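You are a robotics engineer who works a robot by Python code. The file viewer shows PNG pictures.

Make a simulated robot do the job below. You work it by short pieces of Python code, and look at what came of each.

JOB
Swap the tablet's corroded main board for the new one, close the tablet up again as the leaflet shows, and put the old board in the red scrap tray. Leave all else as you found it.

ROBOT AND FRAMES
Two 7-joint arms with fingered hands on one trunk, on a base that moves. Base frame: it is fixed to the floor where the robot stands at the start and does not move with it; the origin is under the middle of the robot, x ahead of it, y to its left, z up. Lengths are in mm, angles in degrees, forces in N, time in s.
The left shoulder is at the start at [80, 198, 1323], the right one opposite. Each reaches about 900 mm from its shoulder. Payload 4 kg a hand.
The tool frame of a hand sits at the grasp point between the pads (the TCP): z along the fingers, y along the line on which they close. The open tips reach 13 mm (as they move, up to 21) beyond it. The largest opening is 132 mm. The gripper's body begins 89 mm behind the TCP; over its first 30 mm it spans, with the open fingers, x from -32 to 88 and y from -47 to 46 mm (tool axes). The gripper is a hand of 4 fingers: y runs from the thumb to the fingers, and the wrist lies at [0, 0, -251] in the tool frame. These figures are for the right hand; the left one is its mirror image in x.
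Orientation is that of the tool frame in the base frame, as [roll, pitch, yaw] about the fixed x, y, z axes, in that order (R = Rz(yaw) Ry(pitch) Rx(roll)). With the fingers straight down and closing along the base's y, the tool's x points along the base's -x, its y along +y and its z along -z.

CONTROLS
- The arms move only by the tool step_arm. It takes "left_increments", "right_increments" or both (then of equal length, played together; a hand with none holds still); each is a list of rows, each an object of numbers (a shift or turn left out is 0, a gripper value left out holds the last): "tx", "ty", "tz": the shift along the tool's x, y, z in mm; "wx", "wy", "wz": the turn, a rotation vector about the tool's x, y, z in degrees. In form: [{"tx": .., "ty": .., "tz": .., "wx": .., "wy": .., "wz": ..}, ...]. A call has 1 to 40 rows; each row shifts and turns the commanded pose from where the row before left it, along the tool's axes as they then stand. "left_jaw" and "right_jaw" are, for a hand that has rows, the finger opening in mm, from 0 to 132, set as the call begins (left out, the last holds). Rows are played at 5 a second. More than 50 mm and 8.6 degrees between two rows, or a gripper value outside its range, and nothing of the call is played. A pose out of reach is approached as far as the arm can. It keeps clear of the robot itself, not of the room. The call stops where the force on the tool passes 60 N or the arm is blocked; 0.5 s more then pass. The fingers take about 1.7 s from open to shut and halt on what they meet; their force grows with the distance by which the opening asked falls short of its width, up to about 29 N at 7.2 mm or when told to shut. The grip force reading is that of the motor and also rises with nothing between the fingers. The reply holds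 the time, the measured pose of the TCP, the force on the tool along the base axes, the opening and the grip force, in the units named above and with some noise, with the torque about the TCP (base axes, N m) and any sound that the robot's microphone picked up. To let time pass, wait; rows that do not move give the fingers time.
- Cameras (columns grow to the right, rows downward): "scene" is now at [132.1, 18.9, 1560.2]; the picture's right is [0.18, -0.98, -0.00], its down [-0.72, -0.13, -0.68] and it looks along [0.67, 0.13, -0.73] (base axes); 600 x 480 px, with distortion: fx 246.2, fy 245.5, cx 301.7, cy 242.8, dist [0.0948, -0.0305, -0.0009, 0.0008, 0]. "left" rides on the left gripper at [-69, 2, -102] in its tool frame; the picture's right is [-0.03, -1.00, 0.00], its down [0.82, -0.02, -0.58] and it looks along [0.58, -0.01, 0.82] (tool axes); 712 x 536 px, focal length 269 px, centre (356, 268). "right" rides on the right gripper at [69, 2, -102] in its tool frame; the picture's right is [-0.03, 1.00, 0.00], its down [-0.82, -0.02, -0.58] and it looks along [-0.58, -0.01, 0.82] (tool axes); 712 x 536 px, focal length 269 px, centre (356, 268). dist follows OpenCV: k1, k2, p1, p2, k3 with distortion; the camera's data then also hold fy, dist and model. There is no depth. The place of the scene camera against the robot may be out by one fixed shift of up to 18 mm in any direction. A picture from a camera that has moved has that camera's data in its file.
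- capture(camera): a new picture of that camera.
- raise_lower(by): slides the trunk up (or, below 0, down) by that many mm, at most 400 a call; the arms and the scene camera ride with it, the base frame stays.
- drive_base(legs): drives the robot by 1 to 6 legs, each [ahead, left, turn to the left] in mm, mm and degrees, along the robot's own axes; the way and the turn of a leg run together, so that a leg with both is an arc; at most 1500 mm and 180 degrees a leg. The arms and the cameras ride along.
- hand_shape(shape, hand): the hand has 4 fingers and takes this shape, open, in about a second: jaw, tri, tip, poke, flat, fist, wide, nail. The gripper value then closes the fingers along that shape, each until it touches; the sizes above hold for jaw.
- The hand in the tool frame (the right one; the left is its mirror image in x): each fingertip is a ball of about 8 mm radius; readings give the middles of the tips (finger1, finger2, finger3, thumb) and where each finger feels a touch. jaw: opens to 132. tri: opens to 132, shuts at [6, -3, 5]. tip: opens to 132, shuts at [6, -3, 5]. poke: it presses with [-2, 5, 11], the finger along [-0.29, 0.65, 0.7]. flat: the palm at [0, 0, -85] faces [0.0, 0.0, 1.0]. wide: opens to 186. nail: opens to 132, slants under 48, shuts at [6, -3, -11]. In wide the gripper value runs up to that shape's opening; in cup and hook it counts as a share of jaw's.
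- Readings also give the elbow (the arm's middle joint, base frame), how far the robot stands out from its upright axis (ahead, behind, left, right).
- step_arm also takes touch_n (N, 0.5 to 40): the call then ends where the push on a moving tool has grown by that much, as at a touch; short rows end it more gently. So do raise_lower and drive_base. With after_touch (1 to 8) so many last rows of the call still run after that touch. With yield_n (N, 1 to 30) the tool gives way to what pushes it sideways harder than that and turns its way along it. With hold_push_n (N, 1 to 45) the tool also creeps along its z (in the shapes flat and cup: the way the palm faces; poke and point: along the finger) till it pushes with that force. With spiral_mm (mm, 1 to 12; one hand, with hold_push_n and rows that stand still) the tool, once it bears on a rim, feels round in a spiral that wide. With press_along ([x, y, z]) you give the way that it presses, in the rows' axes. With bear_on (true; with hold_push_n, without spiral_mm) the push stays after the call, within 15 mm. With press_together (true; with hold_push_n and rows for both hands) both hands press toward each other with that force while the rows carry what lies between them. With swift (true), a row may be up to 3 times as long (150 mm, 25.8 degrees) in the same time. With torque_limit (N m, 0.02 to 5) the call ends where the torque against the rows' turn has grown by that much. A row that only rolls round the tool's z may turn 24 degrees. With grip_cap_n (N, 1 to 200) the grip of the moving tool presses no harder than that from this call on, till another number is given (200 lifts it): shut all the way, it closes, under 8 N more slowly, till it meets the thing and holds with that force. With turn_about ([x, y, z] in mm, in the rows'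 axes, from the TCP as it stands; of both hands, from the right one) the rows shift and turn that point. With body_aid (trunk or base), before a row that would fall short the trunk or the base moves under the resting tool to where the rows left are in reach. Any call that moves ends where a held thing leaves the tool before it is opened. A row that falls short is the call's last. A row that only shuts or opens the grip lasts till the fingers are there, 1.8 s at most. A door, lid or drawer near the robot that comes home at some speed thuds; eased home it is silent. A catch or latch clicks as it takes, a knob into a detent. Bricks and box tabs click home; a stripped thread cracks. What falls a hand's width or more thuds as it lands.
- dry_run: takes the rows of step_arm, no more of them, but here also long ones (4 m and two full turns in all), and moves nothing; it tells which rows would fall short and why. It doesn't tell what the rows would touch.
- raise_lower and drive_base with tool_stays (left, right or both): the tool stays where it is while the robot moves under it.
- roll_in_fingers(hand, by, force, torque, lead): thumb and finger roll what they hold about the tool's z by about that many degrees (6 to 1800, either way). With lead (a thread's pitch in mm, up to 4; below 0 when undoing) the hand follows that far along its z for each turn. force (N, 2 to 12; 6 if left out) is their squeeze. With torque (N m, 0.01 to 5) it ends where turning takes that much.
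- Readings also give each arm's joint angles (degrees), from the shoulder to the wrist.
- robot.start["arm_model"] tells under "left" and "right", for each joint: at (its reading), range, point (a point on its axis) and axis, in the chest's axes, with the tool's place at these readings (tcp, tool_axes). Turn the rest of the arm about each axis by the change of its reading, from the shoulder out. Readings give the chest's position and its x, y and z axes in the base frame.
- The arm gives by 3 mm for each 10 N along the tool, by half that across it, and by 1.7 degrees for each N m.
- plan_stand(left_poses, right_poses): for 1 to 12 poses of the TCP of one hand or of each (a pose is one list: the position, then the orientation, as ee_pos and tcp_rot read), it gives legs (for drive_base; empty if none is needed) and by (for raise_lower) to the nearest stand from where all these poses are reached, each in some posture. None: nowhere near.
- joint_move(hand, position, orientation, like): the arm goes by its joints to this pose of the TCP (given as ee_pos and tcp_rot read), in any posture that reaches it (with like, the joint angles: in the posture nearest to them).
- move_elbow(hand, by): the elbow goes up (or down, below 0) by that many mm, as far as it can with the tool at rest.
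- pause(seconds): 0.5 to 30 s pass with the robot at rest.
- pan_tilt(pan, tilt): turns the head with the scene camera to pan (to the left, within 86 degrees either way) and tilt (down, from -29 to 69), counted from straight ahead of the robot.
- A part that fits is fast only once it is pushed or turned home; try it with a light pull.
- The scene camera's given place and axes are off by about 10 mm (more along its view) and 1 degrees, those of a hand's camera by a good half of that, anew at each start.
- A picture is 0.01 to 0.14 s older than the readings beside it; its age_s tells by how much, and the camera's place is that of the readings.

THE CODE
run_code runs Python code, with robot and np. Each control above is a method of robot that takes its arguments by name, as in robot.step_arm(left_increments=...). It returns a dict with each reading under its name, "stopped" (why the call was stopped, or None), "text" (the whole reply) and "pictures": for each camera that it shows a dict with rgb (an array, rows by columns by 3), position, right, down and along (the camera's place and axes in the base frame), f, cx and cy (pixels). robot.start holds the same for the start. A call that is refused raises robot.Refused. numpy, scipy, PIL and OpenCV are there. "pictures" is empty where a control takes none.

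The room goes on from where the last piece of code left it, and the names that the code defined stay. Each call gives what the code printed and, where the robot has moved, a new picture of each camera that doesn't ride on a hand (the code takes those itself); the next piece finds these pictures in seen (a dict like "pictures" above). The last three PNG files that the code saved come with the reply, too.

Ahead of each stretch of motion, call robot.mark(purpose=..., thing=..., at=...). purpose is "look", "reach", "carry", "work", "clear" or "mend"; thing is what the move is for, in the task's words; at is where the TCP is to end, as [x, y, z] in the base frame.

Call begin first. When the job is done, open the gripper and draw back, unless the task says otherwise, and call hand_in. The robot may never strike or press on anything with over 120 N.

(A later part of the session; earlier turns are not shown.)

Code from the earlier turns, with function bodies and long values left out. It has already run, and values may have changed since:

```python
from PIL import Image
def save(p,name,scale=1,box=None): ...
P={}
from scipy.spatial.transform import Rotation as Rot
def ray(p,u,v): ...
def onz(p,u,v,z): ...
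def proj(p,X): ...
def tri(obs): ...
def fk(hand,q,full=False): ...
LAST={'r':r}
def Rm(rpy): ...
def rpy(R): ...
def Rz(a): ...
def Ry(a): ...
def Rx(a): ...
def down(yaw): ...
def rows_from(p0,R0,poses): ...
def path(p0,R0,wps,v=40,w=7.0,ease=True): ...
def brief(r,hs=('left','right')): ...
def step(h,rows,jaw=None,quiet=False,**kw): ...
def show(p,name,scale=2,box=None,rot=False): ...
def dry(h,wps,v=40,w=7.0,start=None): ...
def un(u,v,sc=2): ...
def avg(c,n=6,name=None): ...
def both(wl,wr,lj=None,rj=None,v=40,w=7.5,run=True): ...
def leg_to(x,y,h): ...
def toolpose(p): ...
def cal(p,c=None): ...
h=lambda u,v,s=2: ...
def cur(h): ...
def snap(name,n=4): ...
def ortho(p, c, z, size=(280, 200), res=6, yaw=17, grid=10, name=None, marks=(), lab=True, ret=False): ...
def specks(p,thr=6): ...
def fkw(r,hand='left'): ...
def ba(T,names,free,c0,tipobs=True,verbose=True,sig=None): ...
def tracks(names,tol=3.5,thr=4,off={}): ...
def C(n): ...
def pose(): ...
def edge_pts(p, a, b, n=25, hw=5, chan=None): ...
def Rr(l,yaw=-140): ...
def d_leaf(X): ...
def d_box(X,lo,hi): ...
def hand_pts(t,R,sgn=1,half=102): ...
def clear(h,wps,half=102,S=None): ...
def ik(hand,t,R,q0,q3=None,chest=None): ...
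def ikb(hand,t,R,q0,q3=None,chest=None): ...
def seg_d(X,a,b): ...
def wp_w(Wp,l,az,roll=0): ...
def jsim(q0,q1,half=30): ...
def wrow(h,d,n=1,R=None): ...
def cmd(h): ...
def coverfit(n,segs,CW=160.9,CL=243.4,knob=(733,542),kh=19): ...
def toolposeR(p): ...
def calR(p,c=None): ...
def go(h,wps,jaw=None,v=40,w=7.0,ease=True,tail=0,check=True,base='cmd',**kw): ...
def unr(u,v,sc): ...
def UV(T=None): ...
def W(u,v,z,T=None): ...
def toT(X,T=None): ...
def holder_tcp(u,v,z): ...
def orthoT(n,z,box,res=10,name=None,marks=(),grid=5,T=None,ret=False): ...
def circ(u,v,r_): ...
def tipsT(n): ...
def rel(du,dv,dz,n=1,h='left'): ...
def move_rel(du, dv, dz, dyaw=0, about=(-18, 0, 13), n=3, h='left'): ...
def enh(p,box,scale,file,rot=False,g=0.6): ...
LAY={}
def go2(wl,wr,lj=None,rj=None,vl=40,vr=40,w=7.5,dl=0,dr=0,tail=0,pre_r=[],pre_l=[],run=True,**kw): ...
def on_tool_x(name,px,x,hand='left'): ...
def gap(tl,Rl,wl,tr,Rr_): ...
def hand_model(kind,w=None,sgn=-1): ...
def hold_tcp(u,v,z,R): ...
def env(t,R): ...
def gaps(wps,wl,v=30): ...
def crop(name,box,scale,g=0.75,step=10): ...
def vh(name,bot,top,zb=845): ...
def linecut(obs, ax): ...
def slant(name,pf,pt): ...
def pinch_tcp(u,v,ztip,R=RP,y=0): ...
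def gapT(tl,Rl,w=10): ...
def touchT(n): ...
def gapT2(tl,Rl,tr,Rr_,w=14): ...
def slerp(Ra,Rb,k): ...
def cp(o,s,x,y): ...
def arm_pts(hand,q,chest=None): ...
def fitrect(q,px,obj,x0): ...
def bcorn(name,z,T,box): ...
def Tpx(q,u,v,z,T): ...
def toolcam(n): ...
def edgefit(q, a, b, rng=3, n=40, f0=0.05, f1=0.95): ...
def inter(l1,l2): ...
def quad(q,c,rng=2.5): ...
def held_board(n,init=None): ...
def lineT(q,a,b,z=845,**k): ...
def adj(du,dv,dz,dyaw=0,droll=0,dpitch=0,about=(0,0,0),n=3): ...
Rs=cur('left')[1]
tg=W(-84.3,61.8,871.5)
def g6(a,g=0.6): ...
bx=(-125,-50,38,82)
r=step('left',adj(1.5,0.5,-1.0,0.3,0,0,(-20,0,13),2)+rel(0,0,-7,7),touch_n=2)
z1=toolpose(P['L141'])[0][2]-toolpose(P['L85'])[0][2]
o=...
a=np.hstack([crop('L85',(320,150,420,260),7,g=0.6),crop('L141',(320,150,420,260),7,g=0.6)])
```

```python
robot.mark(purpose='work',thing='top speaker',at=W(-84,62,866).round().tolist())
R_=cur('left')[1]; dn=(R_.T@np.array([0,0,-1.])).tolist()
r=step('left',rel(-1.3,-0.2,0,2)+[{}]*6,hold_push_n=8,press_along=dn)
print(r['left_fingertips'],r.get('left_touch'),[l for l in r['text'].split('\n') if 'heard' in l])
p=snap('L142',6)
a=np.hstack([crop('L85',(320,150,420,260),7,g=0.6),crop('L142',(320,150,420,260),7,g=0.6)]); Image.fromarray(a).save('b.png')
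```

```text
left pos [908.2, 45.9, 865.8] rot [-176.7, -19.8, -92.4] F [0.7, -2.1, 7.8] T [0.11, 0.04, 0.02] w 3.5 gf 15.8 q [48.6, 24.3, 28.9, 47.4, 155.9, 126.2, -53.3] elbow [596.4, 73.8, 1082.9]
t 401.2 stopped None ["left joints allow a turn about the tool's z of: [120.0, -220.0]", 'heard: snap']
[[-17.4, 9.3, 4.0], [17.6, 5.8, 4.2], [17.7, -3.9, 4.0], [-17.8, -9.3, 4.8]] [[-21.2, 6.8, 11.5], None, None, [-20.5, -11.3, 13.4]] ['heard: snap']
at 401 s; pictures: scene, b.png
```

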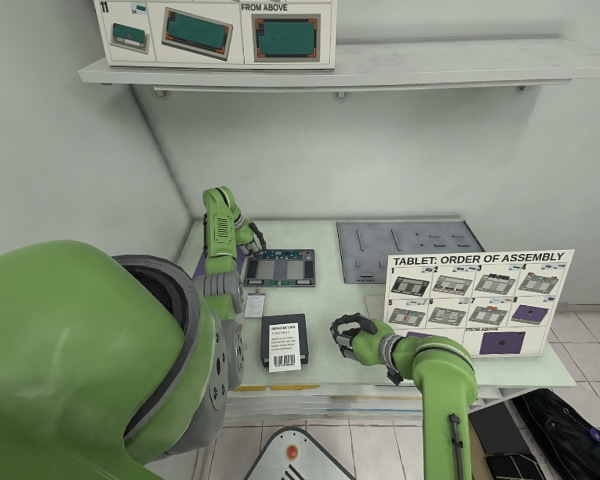

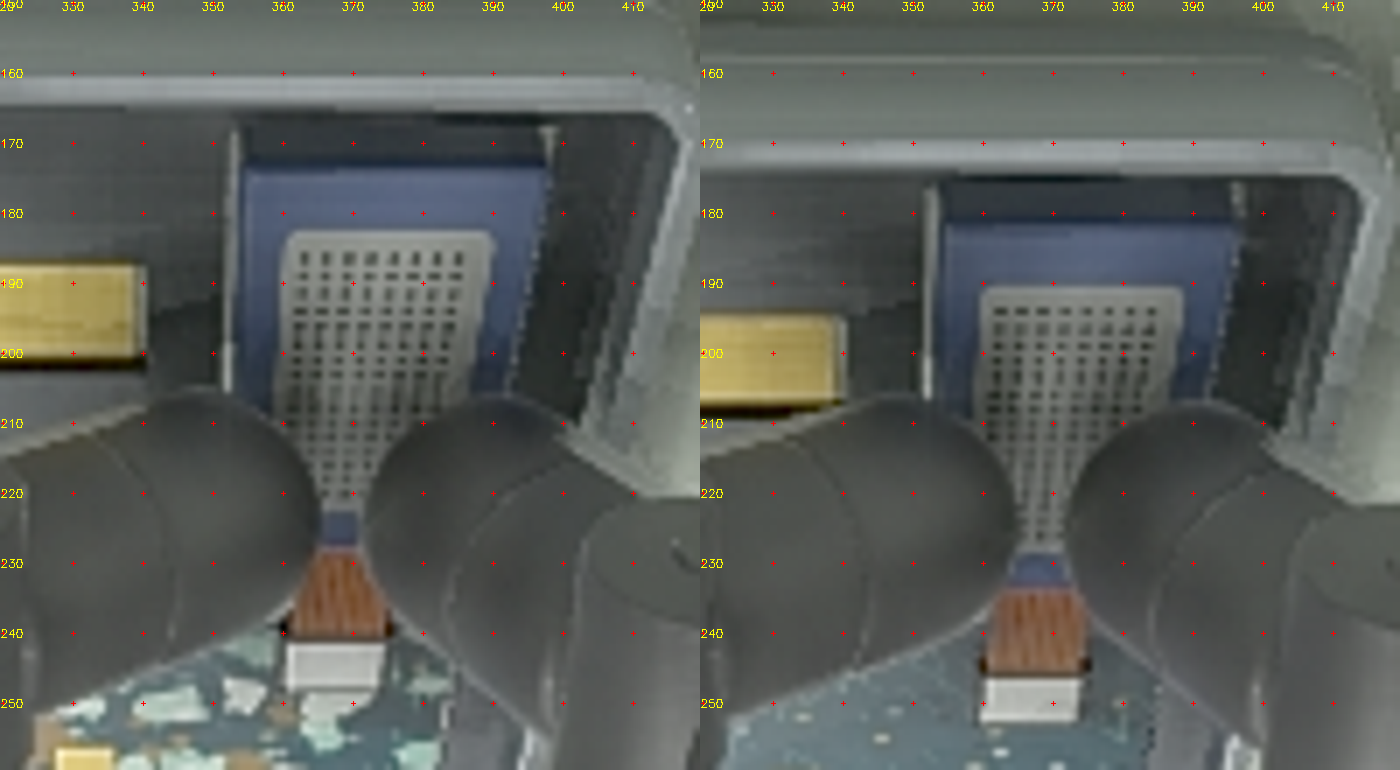

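```python
robot.mark(purpose='clear',thing='top speaker',at=W(-84,56,886).round().tolist())
r=step('left',rel(0,-1.5,2)+rel(0,-2.5,1.5)+rel(0,-1,4)+rel(0,0,8)+rel(0,0,10),jaw=14)
print([l for l in r['text'].split('\n') if 'heard' in l])
p=snap('L143',6)
o=[orthoT('L84',848,bx,9,None),orthoT('L143',848,bx,9,None)]; Image.fromarray(g6(np.hstack(o))).save('a.png')
for k in ('L76','L77','L78','L79','L80'): print(k,toolpose(P[k])[0].round(1),toT(toolpose(P[k])[0]).round(1),Rot.from_matrix(toolpose(P[k])[1]).as_euler('xyz',degrees=True).round(1),tipsT(k).round(1)[[1,2]].tolist())
print(LAY['short'][0],Rot.from_matrix(LAY['short'][1]).as_euler('xyz',degrees=True))
b2=(-115,-55,25,62)
o=[orthoT('L76',847,b2,11,None),orthoT('L77',847,b2,11,None),orthoT('L78',854,b2,11,None),orthoT('short_ref',847,b2,11,None)]
Image.fromarray(g6(np.vstack([np.hstack(o[:2]),np.hstack(o[2:])]))).save('b.png')
TX=dict(c=np.array([848,158,0]),yaw=-2.25)
o=[orthoT(k,845,(-35,35,-20,20),10,None,T=TX) for k in ('L80','L104','L136','L79')]
Image.fromarray(g6(np.vstack([np.hstack(o[:2]),np.hstack(o[2:])]))).save('c.png')
```

```text
left pos [903.4, 46.3, 886.2] rot [-176.9, -20.0, -92.3] F [0.7, -1.2, -0.6] T [0.02, -0.02, 0.02] w 13.4 gf 0.1 q [48.8, 21.9, 33.1, 49.1, 152.5, 132.1, -55.9] elbow [592.2, 74.9, 1085.1]
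t 402.6 stopped None ["left joints allow a turn about the tool's z of: [120.0, -230.0]"]
[]
L76 [870.4  50.2 858.6] [-86.1  23.9 858.6] [-179.8    0.1   -2.4] [[-71.6, 42.8, 869.2], [-100.3, 41.7, 869.5]]
L77 [873.6  51.1 842.4] [-87.1  27.1 842.4] [-179.8   -0.3   -2.4] [[-75.6, 45.1, 853.4], [-97.3, 44.7, 853.3]]
L78 [874.   51.3 848.8] [-87.3  27.5 848.8] [-179.9    0.    -2.4] [[-76.7, 46.4, 859.2], [-97.4, 45.5, 858.5]]
L79 [829.5 158.2 840.6] [-192.4  -21.1  840.6] [-179.8   -0.    -2.5] [[-181.8, -2.2, 851.0], [-202.5, -3.1, 850.4]]
L80 [830.9 157.9 849.6] [-192.2  -19.7  849.6] [-179.8   -0.1   -2.4] [[-177.6, -1.6, 861.3], [-205.8, -1.8, 861.2]]
[829.77 157.75 841.8 ] [-179.8    -0.01   -2.45]
at 403 s; pictures: scene, a.png, b.png, c.png
```

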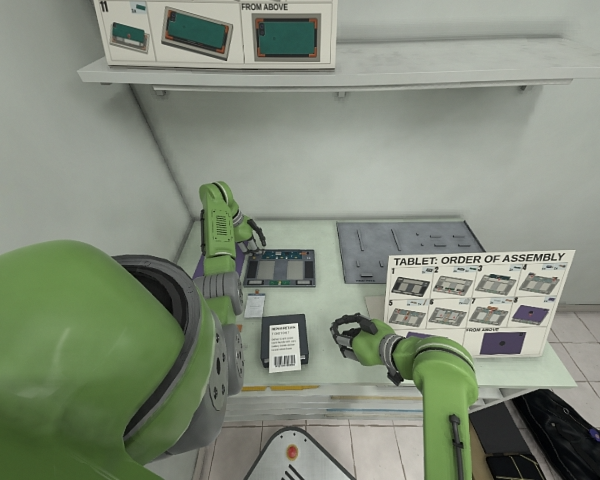

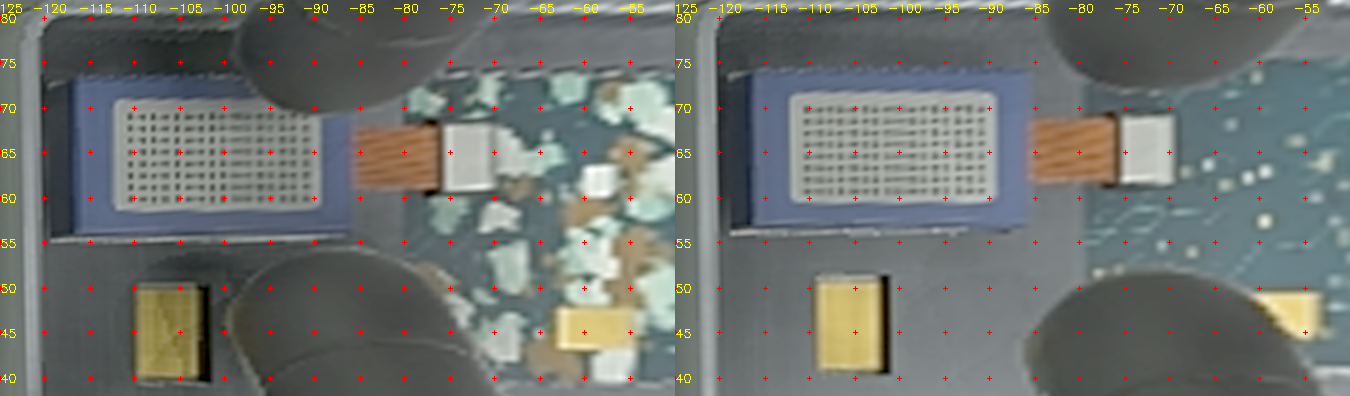

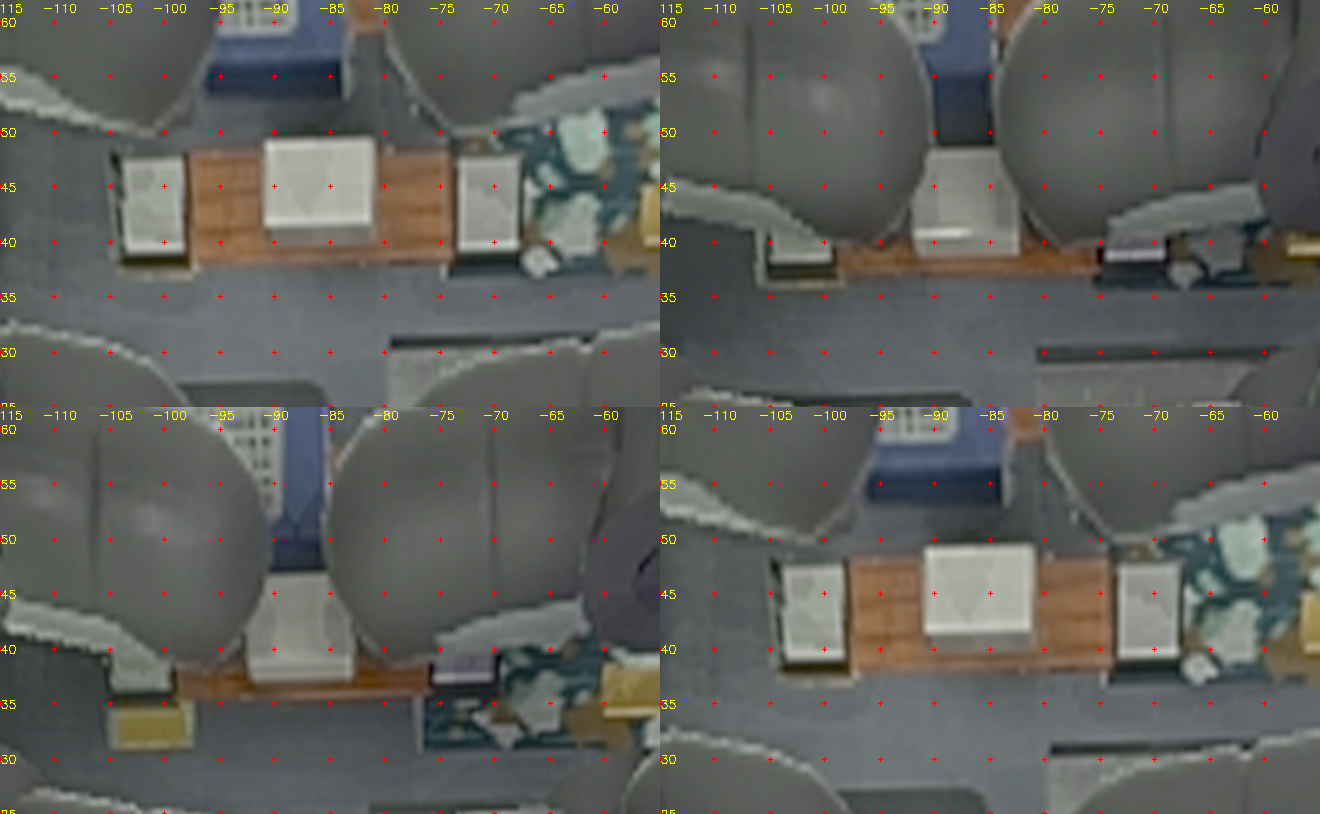

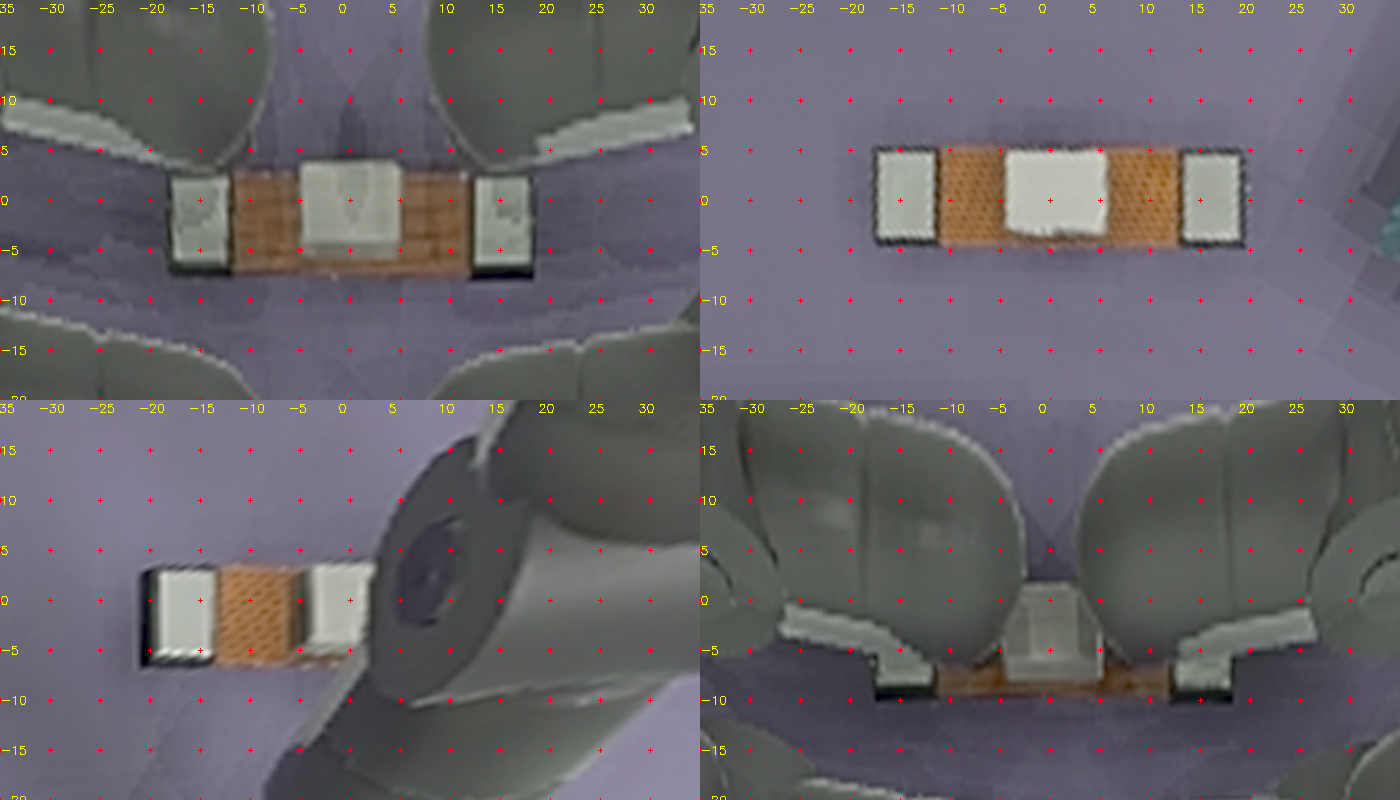

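```python
tf_=np.array([829.6,157.8,842.]); RF=down(-2.35)
robot.mark(purpose='reach',thing='short flex cable',at=tf_.round().tolist())
r=robot.hand_shape(shape='nail',hand='left'); LAST['r']=r
R0=cur('left')[1]
wl=[((872,95,888),slerp(R0,RF,0.45)),(tf_+[4,-8,28],slerp(R0,RF,0.92)),(tf_+[0,0,10],RF)]
r=go('left',wl,jaw=13,v=26,w=8.2,tail=1,grip_cap_n=12)
p=snap('L144',6)
o=[]
for n in('L144','L80'):
    t_,R_=toolpose(P[n]); print(n,t_.round(1),toT(t_+P[n]['tips']@R_.T,TX).round(1)[[1,2]].tolist()); o.append(orthoT(n,846.5,(-35,35,-18,18),14,None,T=TX))
Image.fromarray(g6(np.vstack(o),0.75)).save('b.png')
```

```text
left pos [829.0, 158.4, 851.4] rot [179.9, 0.1, -2.1] F [1.2, 0.0, 0.4] T [0.02, 0.03, -0.05] w 12.5 gf 0.1 q [53.5, 10.1, 32.4, 65.6, 127.4, 138.4, 19.6] elbow [536.5, 75.1, 1044.7]
t 406.7 stopped None ["left joints allow a turn about the tool's z of: [200.0, -160.0]"]
L144 [830.7 158.6 850. ] [[14.0, 1.1, 859.8], [-13.7, 1.0, 861.3]]
L80 [830.9 157.9 849.6] [[15.3, 1.1, 861.3], [-12.9, 0.9, 861.2]]
at 407 s; pictures: scene, b.png
```

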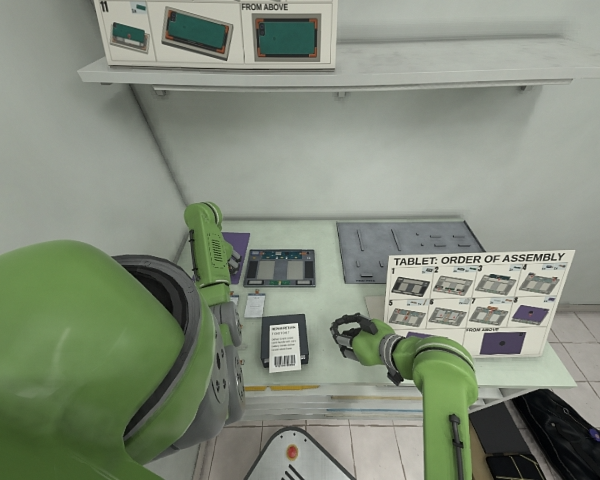

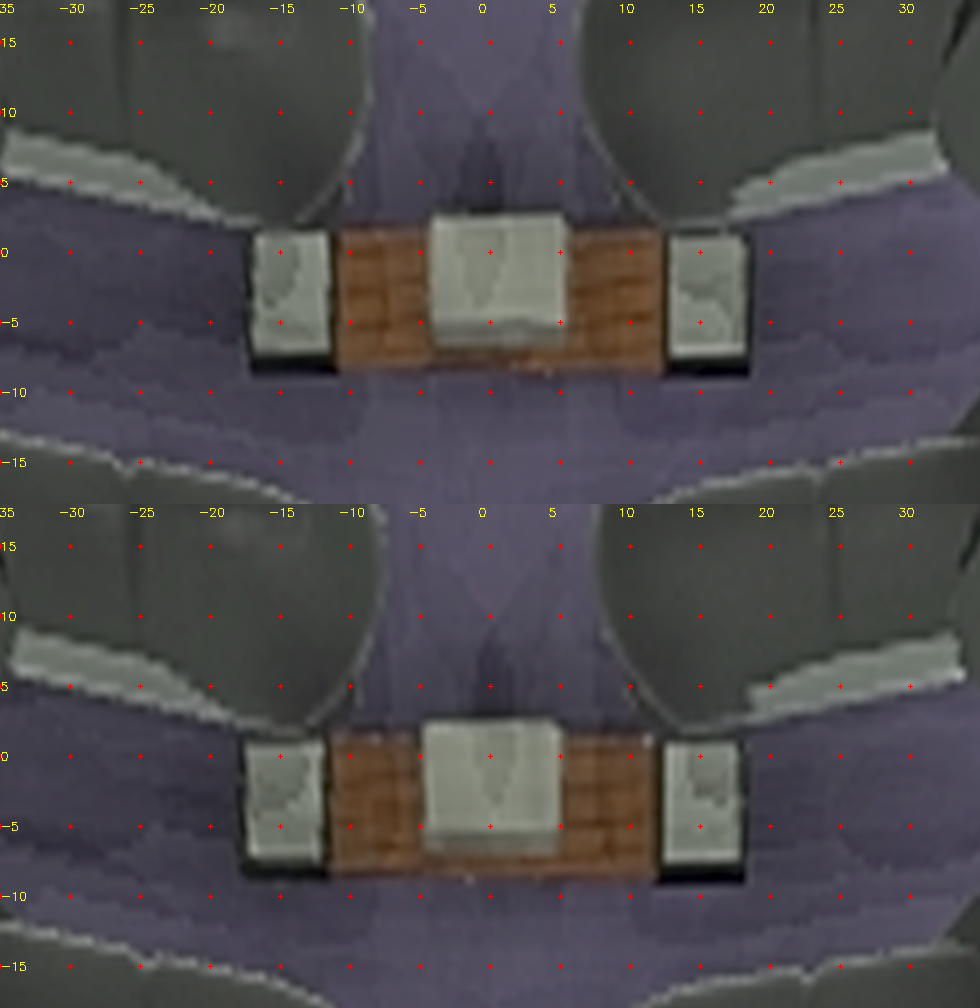

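```python
r=step('left',rel(0.5,-1.3,-6,2)+rel(0,0,-6,5),touch_n=2,quiet=True)
r=step('left',[{}]*6,jaw=0,grip_cap_n=12,hold_push_n=3.5)
print(r['left_fingertips'],r.get('left_touch'))
p=snap('L145',4)
robot.mark(purpose='carry',thing='short flex cable',at=W(-87,27,843).round().tolist())
r=step('left',rel(0,0,3)+rel(0,0,4)+rel(0,0,4)+[{}])
print(r['left_fingertips'],r.get('left_touch'))
p=snap('L146',5)
bb=(310,275,420,335)
a=np.vstack([np.hstack([crop('L77',bb,6,g=0.6),crop('L78',bb,6,g=0.6)]),np.hstack([crop('L145',bb,6,g=0.6),crop('L146',bb,6,g=0.6)])]); Image.fromarray(a).save('a.png')
```

```text
left pos [828.6, 157.7, 840.9] rot [179.9, -0.2, -2.1] F [-1.4, 0.2, 3.0] T [-0.02, -0.07, 0.01] w 2.0 gf 5.3 q [53.4, 10.0, 30.8, 66.2, 129.1, 136.0, 21.3] elbow [533.7, 77.7, 1042.6]
t 411.1 stopped None ["left joints allow a turn about the tool's z of: [200.0, -150.0]"]
[[-17.9, 6.7, -12.0], [18.3, 10.3, -11.0], [17.6, -10.8, -11.1], [-18.7, -6.3, -12.4]] [None, [19.3, 5.8, -3.8], [17.8, -6.1, -4.1], None]
left pos [827.8, 157.8, 850.6] rot [179.9, -0.1, -2.2] F [0.7, 0.5, 0.4] T [-0.02, -0.01, -0.03] w 0.1 gf 12.3 q [53.4, 9.7, 32.6, 66.0, 127.3, 138.5, 19.5] elbow [532.9, 78.3, 1040.7]
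t 412.4 stopped None ["left joints allow a turn about the tool's z of: [200.0, -160.0]"]
[[-18.5, 4.0, -12.0], [17.7, 9.8, -10.6], [18.3, -10.3, -9.5], [-17.7, -6.0, -11.9]] [None, [18.3, 4.6, -3.4], [19.4, -5.1, -2.9], None]
at 412 s; pictures: scene, a.png
```

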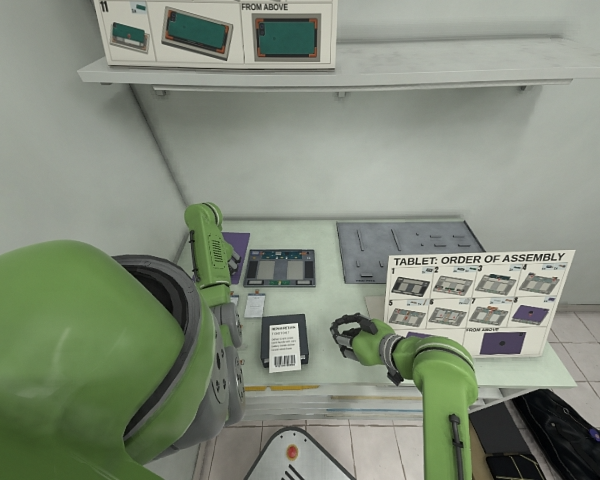

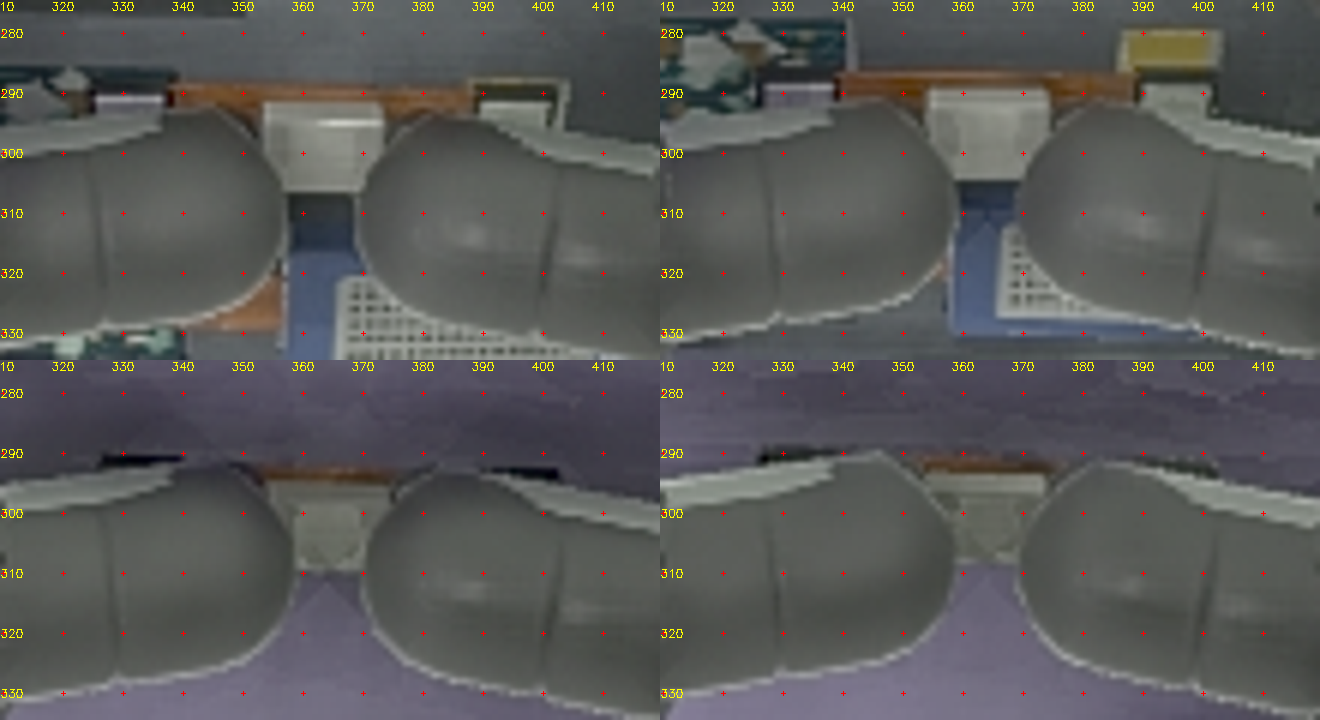

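```python
tg=W(-86.6,26,847.5); RF=cur('left')[1]
r=go('left',[((834,146,858),RF),((862,80,860),RF),(tg+[-1,4,6],RF),(tg,RF)],v=18,tail=1)
print(r['left_fingertips'],r.get('left_touch'))
p=snap('L147',6); z1=toolpose(P['L147'])[0][2]-toolpose(P['L77'])[0][2]; print(z1)
b2=(-125,-45,20,62)
o=[orthoT('L77',845,b2,9,None),orthoT('L147',845,b2,9,None),orthoT('L77',847,b2,9,None),orthoT('L147',847+z1,b2,9,None)]
Image.fromarray(g6(np.vstack([np.hstack(o[:2]),np.hstack(o[2:])]))).save('a.png')
bb=(290,260,440,335)
Image.fromarray(np.vstack([crop('L77',bb,8,g=0.6),crop('L147',bb,8,g=0.6)])).save('b.png')
```

```text
left pos [871.7, 50.0, 847.6] rot [179.9, -0.2, -2.2] F [-0.1, 0.1, -0.5] T [-0.03, -0.01, 0.01] w 0.1 gf 11.7 q [40.0, 17.6, 25.8, 62.8, 130.0, 134.6, 35.6] elbow [563.5, 38.0, 1049.0]
t 415.3 stopped None ["left joints allow a turn about the tool's z of: [220.0, -140.0]"]
[[-18.3, 5.6, -13.6], [17.7, 9.8, -10.6], [18.2, -9.7, -9.8], [-17.7, -6.0, -11.9]] [None, [18.8, 6.1, -4.3], [19.1, -4.9, -3.4], None]
5.276600853376749
at 415 s; pictures: scene, a.png, b.png
```

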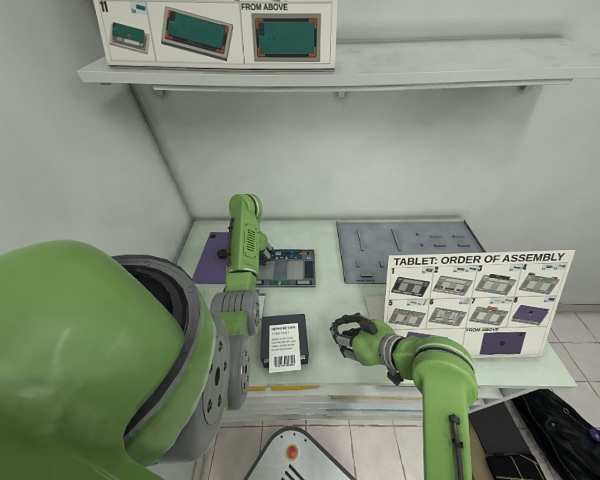

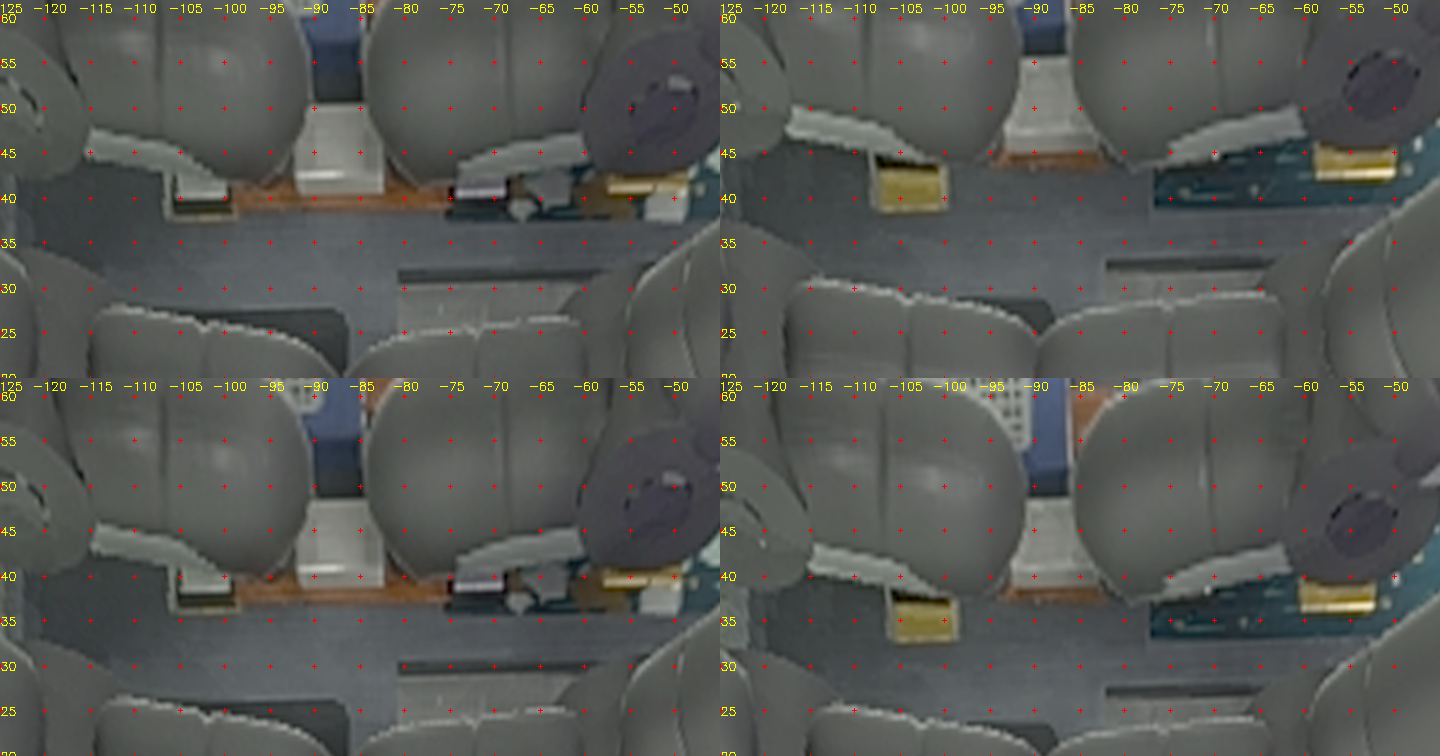

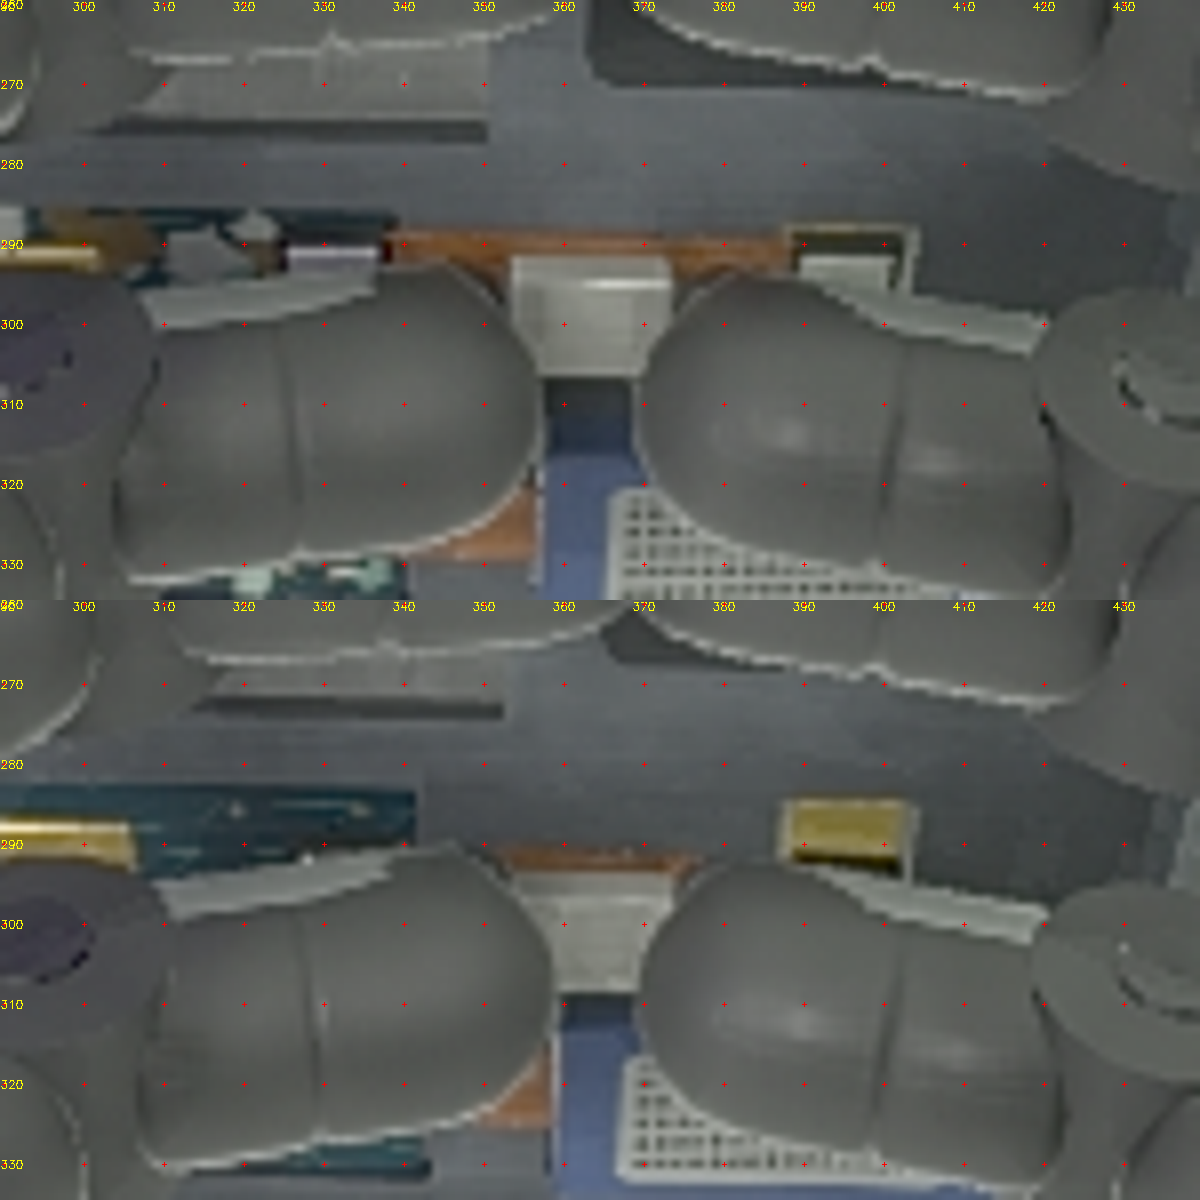

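```python
r=step('left',rel(-0.5,-0.6,-1.5,1)+rel(0,0,-7,7),touch_n=1.8)
p=snap('L148',5)
robot.mark(purpose='work',thing='short flex cable',at=W(-87,26,841).round().tolist())
Image.fromarray(np.vstack([crop('L77',bb,8,g=0.6),crop('L148',bb,8,g=0.6)])).save('b.png')
print(r['left_fingertips'],r.get('left_touch'))
```

```text
left pos [872.8, 50.9, 844.8] rot [179.8, -0.1, -2.2] F [-1.1, 0.2, -0.7] T [0.0, 0.02, 0.03] w 0.1 gf 12.3 q [40.1, 18.0, 25.1, 62.5, 130.7, 133.7, 36.2] elbow [568.6, 35.2, 1051.5]
t 416.7 stopped stopped in row 5 (left hand): the force on the tool changed by as much as was asked; the commanded pose now lies on the row's line, as far along as the tool got ["left joints allow a turn about the tool's z of: [220.0, -140.0]", 'heard: snap', "stopped in row 5 (left hand): the force on the tool changed by as much as was asked; the commanded pose now lies on the row's line, as far along as the tool got"]
[[-18.3, 5.6, -13.6], [17.7, 9.8, -10.6], [18.3, -11.3, -9.8], [-17.7, -6.0, -11.9]] [None, [20.3, 5.4, -2.9], [19.0, -4.5, -2.3], None]
at 417 s; pictures: scene, b.png
```

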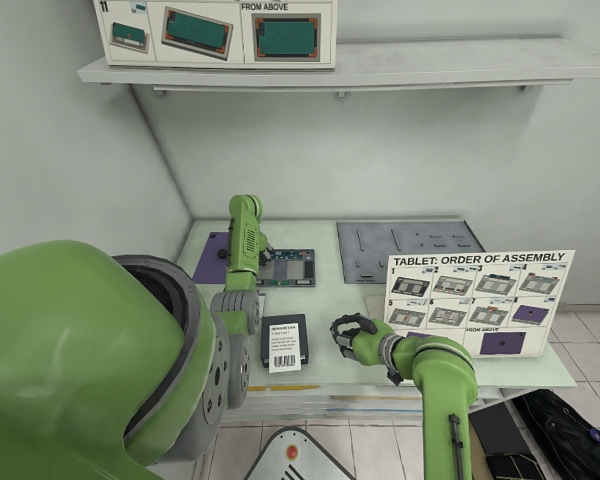

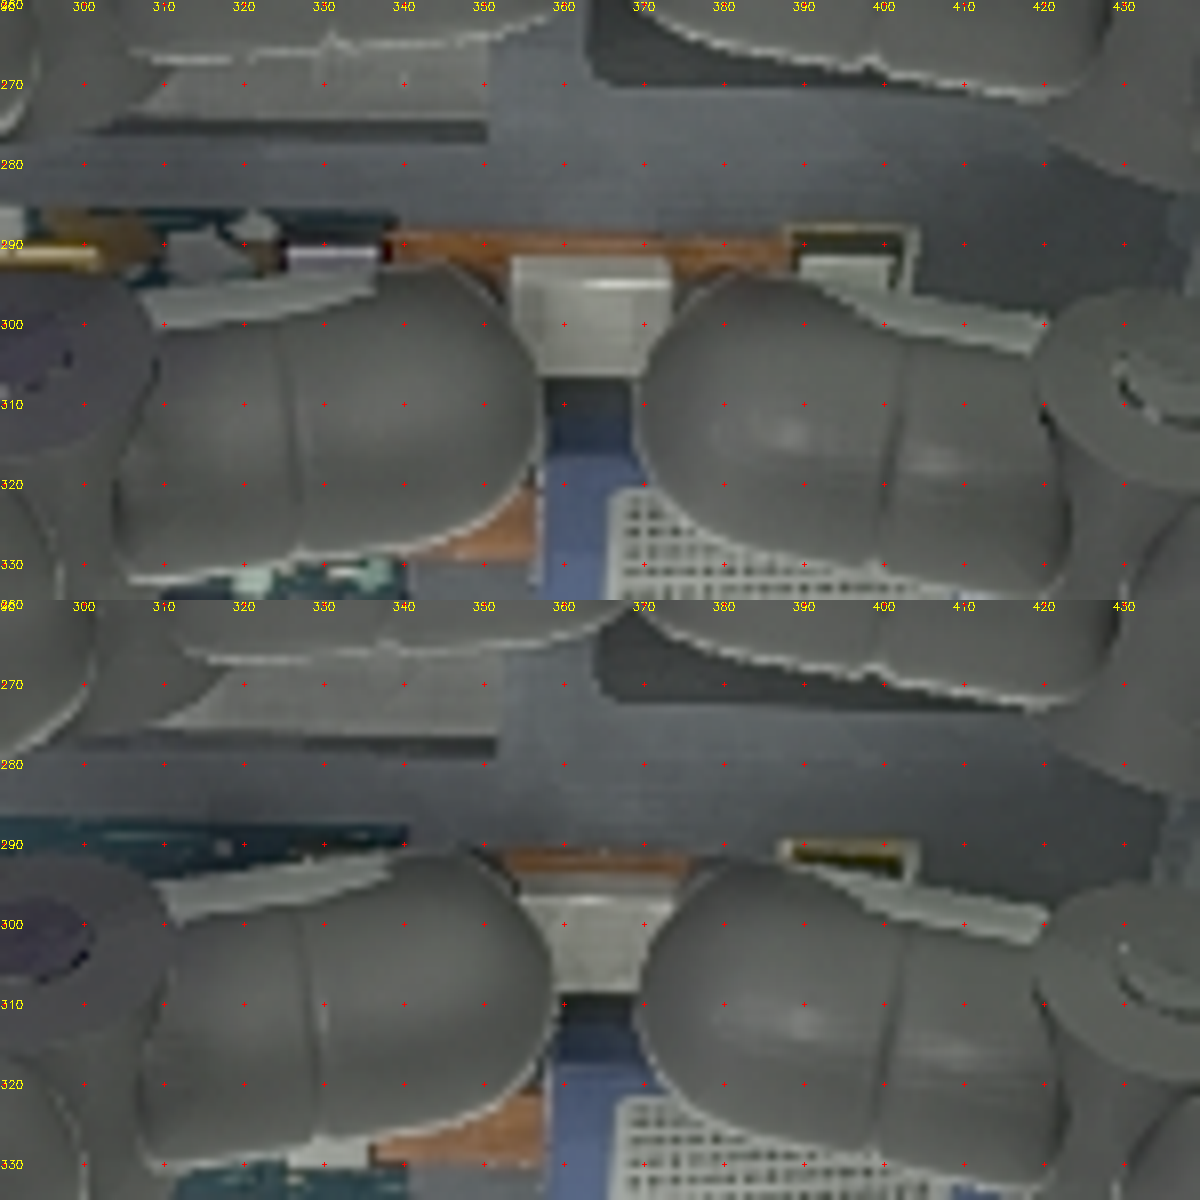

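```python
robot.mark(purpose='clear',thing='short flex cable',at=W(-87,26,860).round().tolist())
r=step('left',[{}]+rel(0,0,0.8)+rel(0,0,3)+rel(0,0,6)+rel(0,0,6),jaw=12)
print([l for l in r['text'].split('\n') if 'heard' in l])
p=snap('L149',6)
b2=(-115,-55,25,62)
o=[orthoT('L76',847,b2,11,None),orthoT('L149',847,b2,11,None)]; Image.fromarray(g6(np.hstack(o))).save('a.png')
for k in ('L71','L72','L73','L74','L75'): print(k,toolpose(P[k])[0].round(1),toT(toolpose(P[k])[0]).round(1),Rot.from_matrix(toolpose(P[k])[1]).as_euler('xyz',degrees=True).round(1),P[k]['tips'].round(1)[[0,3]].tolist())
print(LAY['long'][0],Rot.from_matrix(LAY['long'][1]).as_euler('xyz',degrees=True))
o=[orthoT(k,z,(-25,25,-80,60),6,None) for k,z in (('L71',846),('L72',846),('L73',852))]
Image.fromarray(g6(np.hstack(o))).save('b.png')
show(P['L75'],'c.png',1.4)
```

```text
left pos [872.5, 50.7, 860.0] rot [179.9, -0.2, -2.1] F [0.7, 0.2, -0.4] T [0.0, -0.02, 0.0] w 12.1 gf 0.1 q [40.2, 17.1, 28.0, 62.8, 127.9, 137.7, 33.3] elbow [564.6, 39.7, 1054.1]
t 418.7 stopped None ["left joints allow a turn about the tool's z of: [220.0, -140.0]"]
[]
L71 [850.9 -36.3 856.7] [  1.1   7.8 856.7] [179.8   0.2  -2.5] [[-18.0, 15.1, -10.8], [-18.5, -14.7, -11.3]]
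L72 [854.  -34.2 842.2] [ -1.1  10.8 842.2] [179.8  -0.1  -2.6] [[-17.8, 10.8, -10.5], [-17.6, -8.3, -11.9]]
L73 [854.1 -32.2 848.7] [ -3.1  10.9 848.7] [179.8   0.1  -2.5] [[-17.8, 9.9, -10.7], [-18.0, -8.1, -11.2]]
L74 [533.4  91.2 840.1] [-113.8 -314.4  840.1] [-179.9    0.1  -92. ] [[-18.4, 10.2, -9.6], [-18.0, -8.1, -11.2]]
L75 [533.5  90.1 848.2] [-112.7 -314.2  848.2] [-179.9    0.   -92. ] [[-17.8, 13.3, -10.4], [-17.8, -13.8, -11.6]]
[532.73  90.18 841.13] [-179.95    0.06  -91.96]
at 419 s; pictures: scene, a.png, b.png, c.png
```

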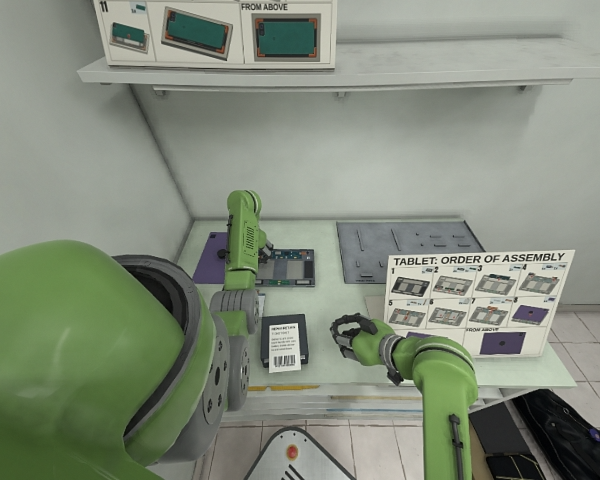

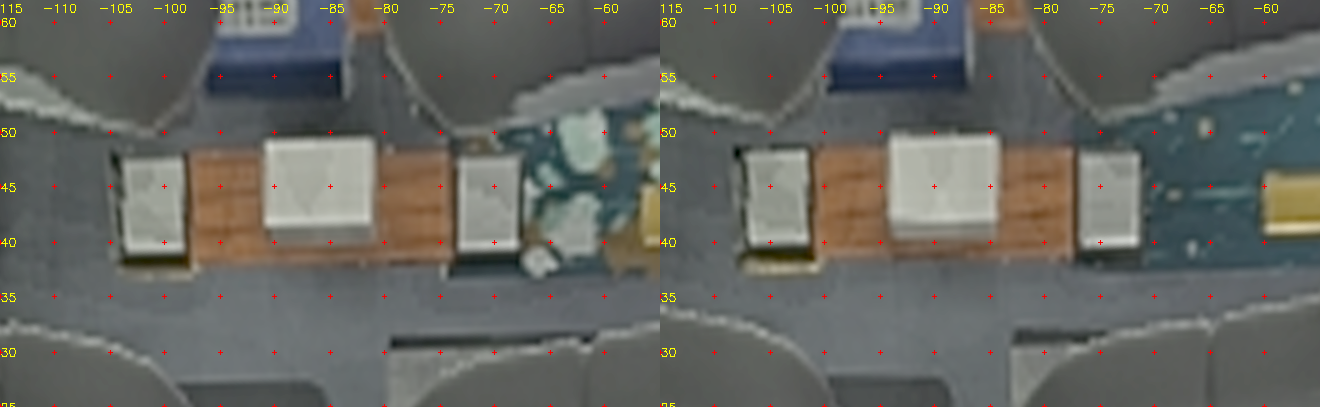

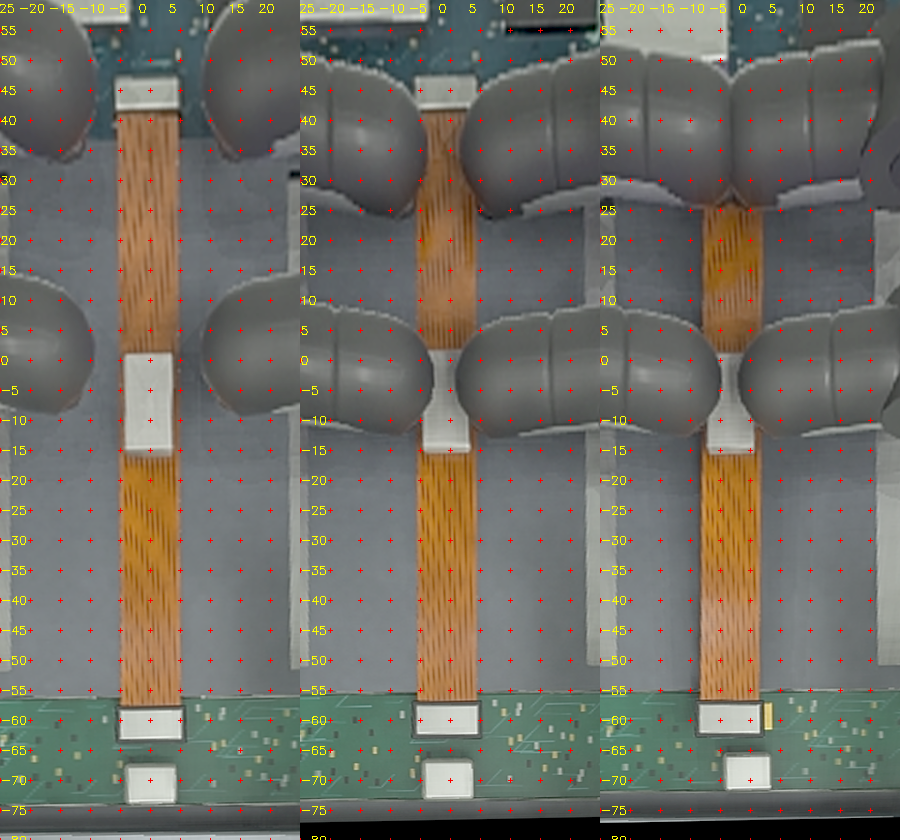

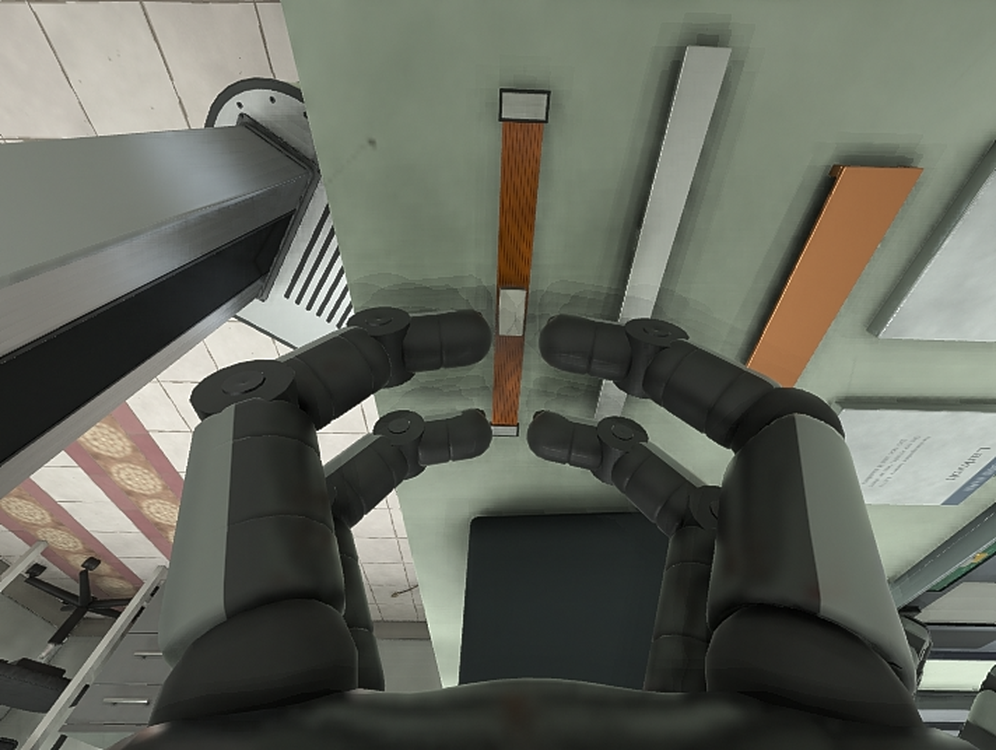

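```python
tl_=np.array([532.9,90.4,841.]); RL=down(-92)
robot.mark(purpose='reach',thing='long flex cable',at=tl_.round().tolist())
R0=cur('left')[1]
wl=[((820,65,878),down(-15)),((640,98,880),down(-68)),(tl_+[14,1,24],down(-90)),(tl_+[0,0,10],RL)]
print(dry('left',wl+[(tl_-[0,0,5],RL)],v=36,w=8))
r=go('left',wl,jaw=14,v=36,w=8,tail=1) if False else go('left',wl,v=36,w=8,tail=1)
p=snap('L150',6); print(r['chest position'])
TL=dict(c=np.array([532.7,108,0]),yaw=-92)
o=[]
for n in('L150','L75'):
    t_,R_=toolpose(P[n]); print(n,t_.round(1),toT(t_+P[n]['tips']@R_.T,TL).round(1).tolist()); o.append(orthoT(n,843,(-25,25,-65,65),8,None,T=TL))
Image.fromarray(g6(np.hstack(o),0.75)).save('b.png')
```

```text
(14, 'every row is in reach')
left pos [605.2, 94.5, 879.9] rot [179.9, -0.1, -75.3] F [0.4, 0.3, -1.0] T [0.03, -0.02, -0.03] w 12.1 gf 0.1 q [53.1, -48.6, 61.3, 100.9, 117.8, 150.5, -63.0] elbow [323.6, 18.6, 1040.6]
t 422.9 stopped None ["left hand out of reach, approached as far as the arm can: row 11 (row 11: the arm would meet the robot's body; short by 11.0 mm and 3.0 degrees)", "left joints allow a turn about the tool's z of: [0.0, -240.0]"]
[190.1, -74.0, 1309.9]
L150 [604.6  96.4 879.9] [[-54.1, -4.0, 890.8], [-64.0, 30.5, 890.8], [-91.1, 21.5, 890.7], [-80.8, -12.1, 890.7]]
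L75 [533.5  90.1 848.2] [[11.9, 0.1, 858.6], [12.9, 36.8, 858.9], [-15.8, 35.5, 859.1], [-15.2, 0.0, 859.8]]
at 423 s; pictures: scene, b.png
```

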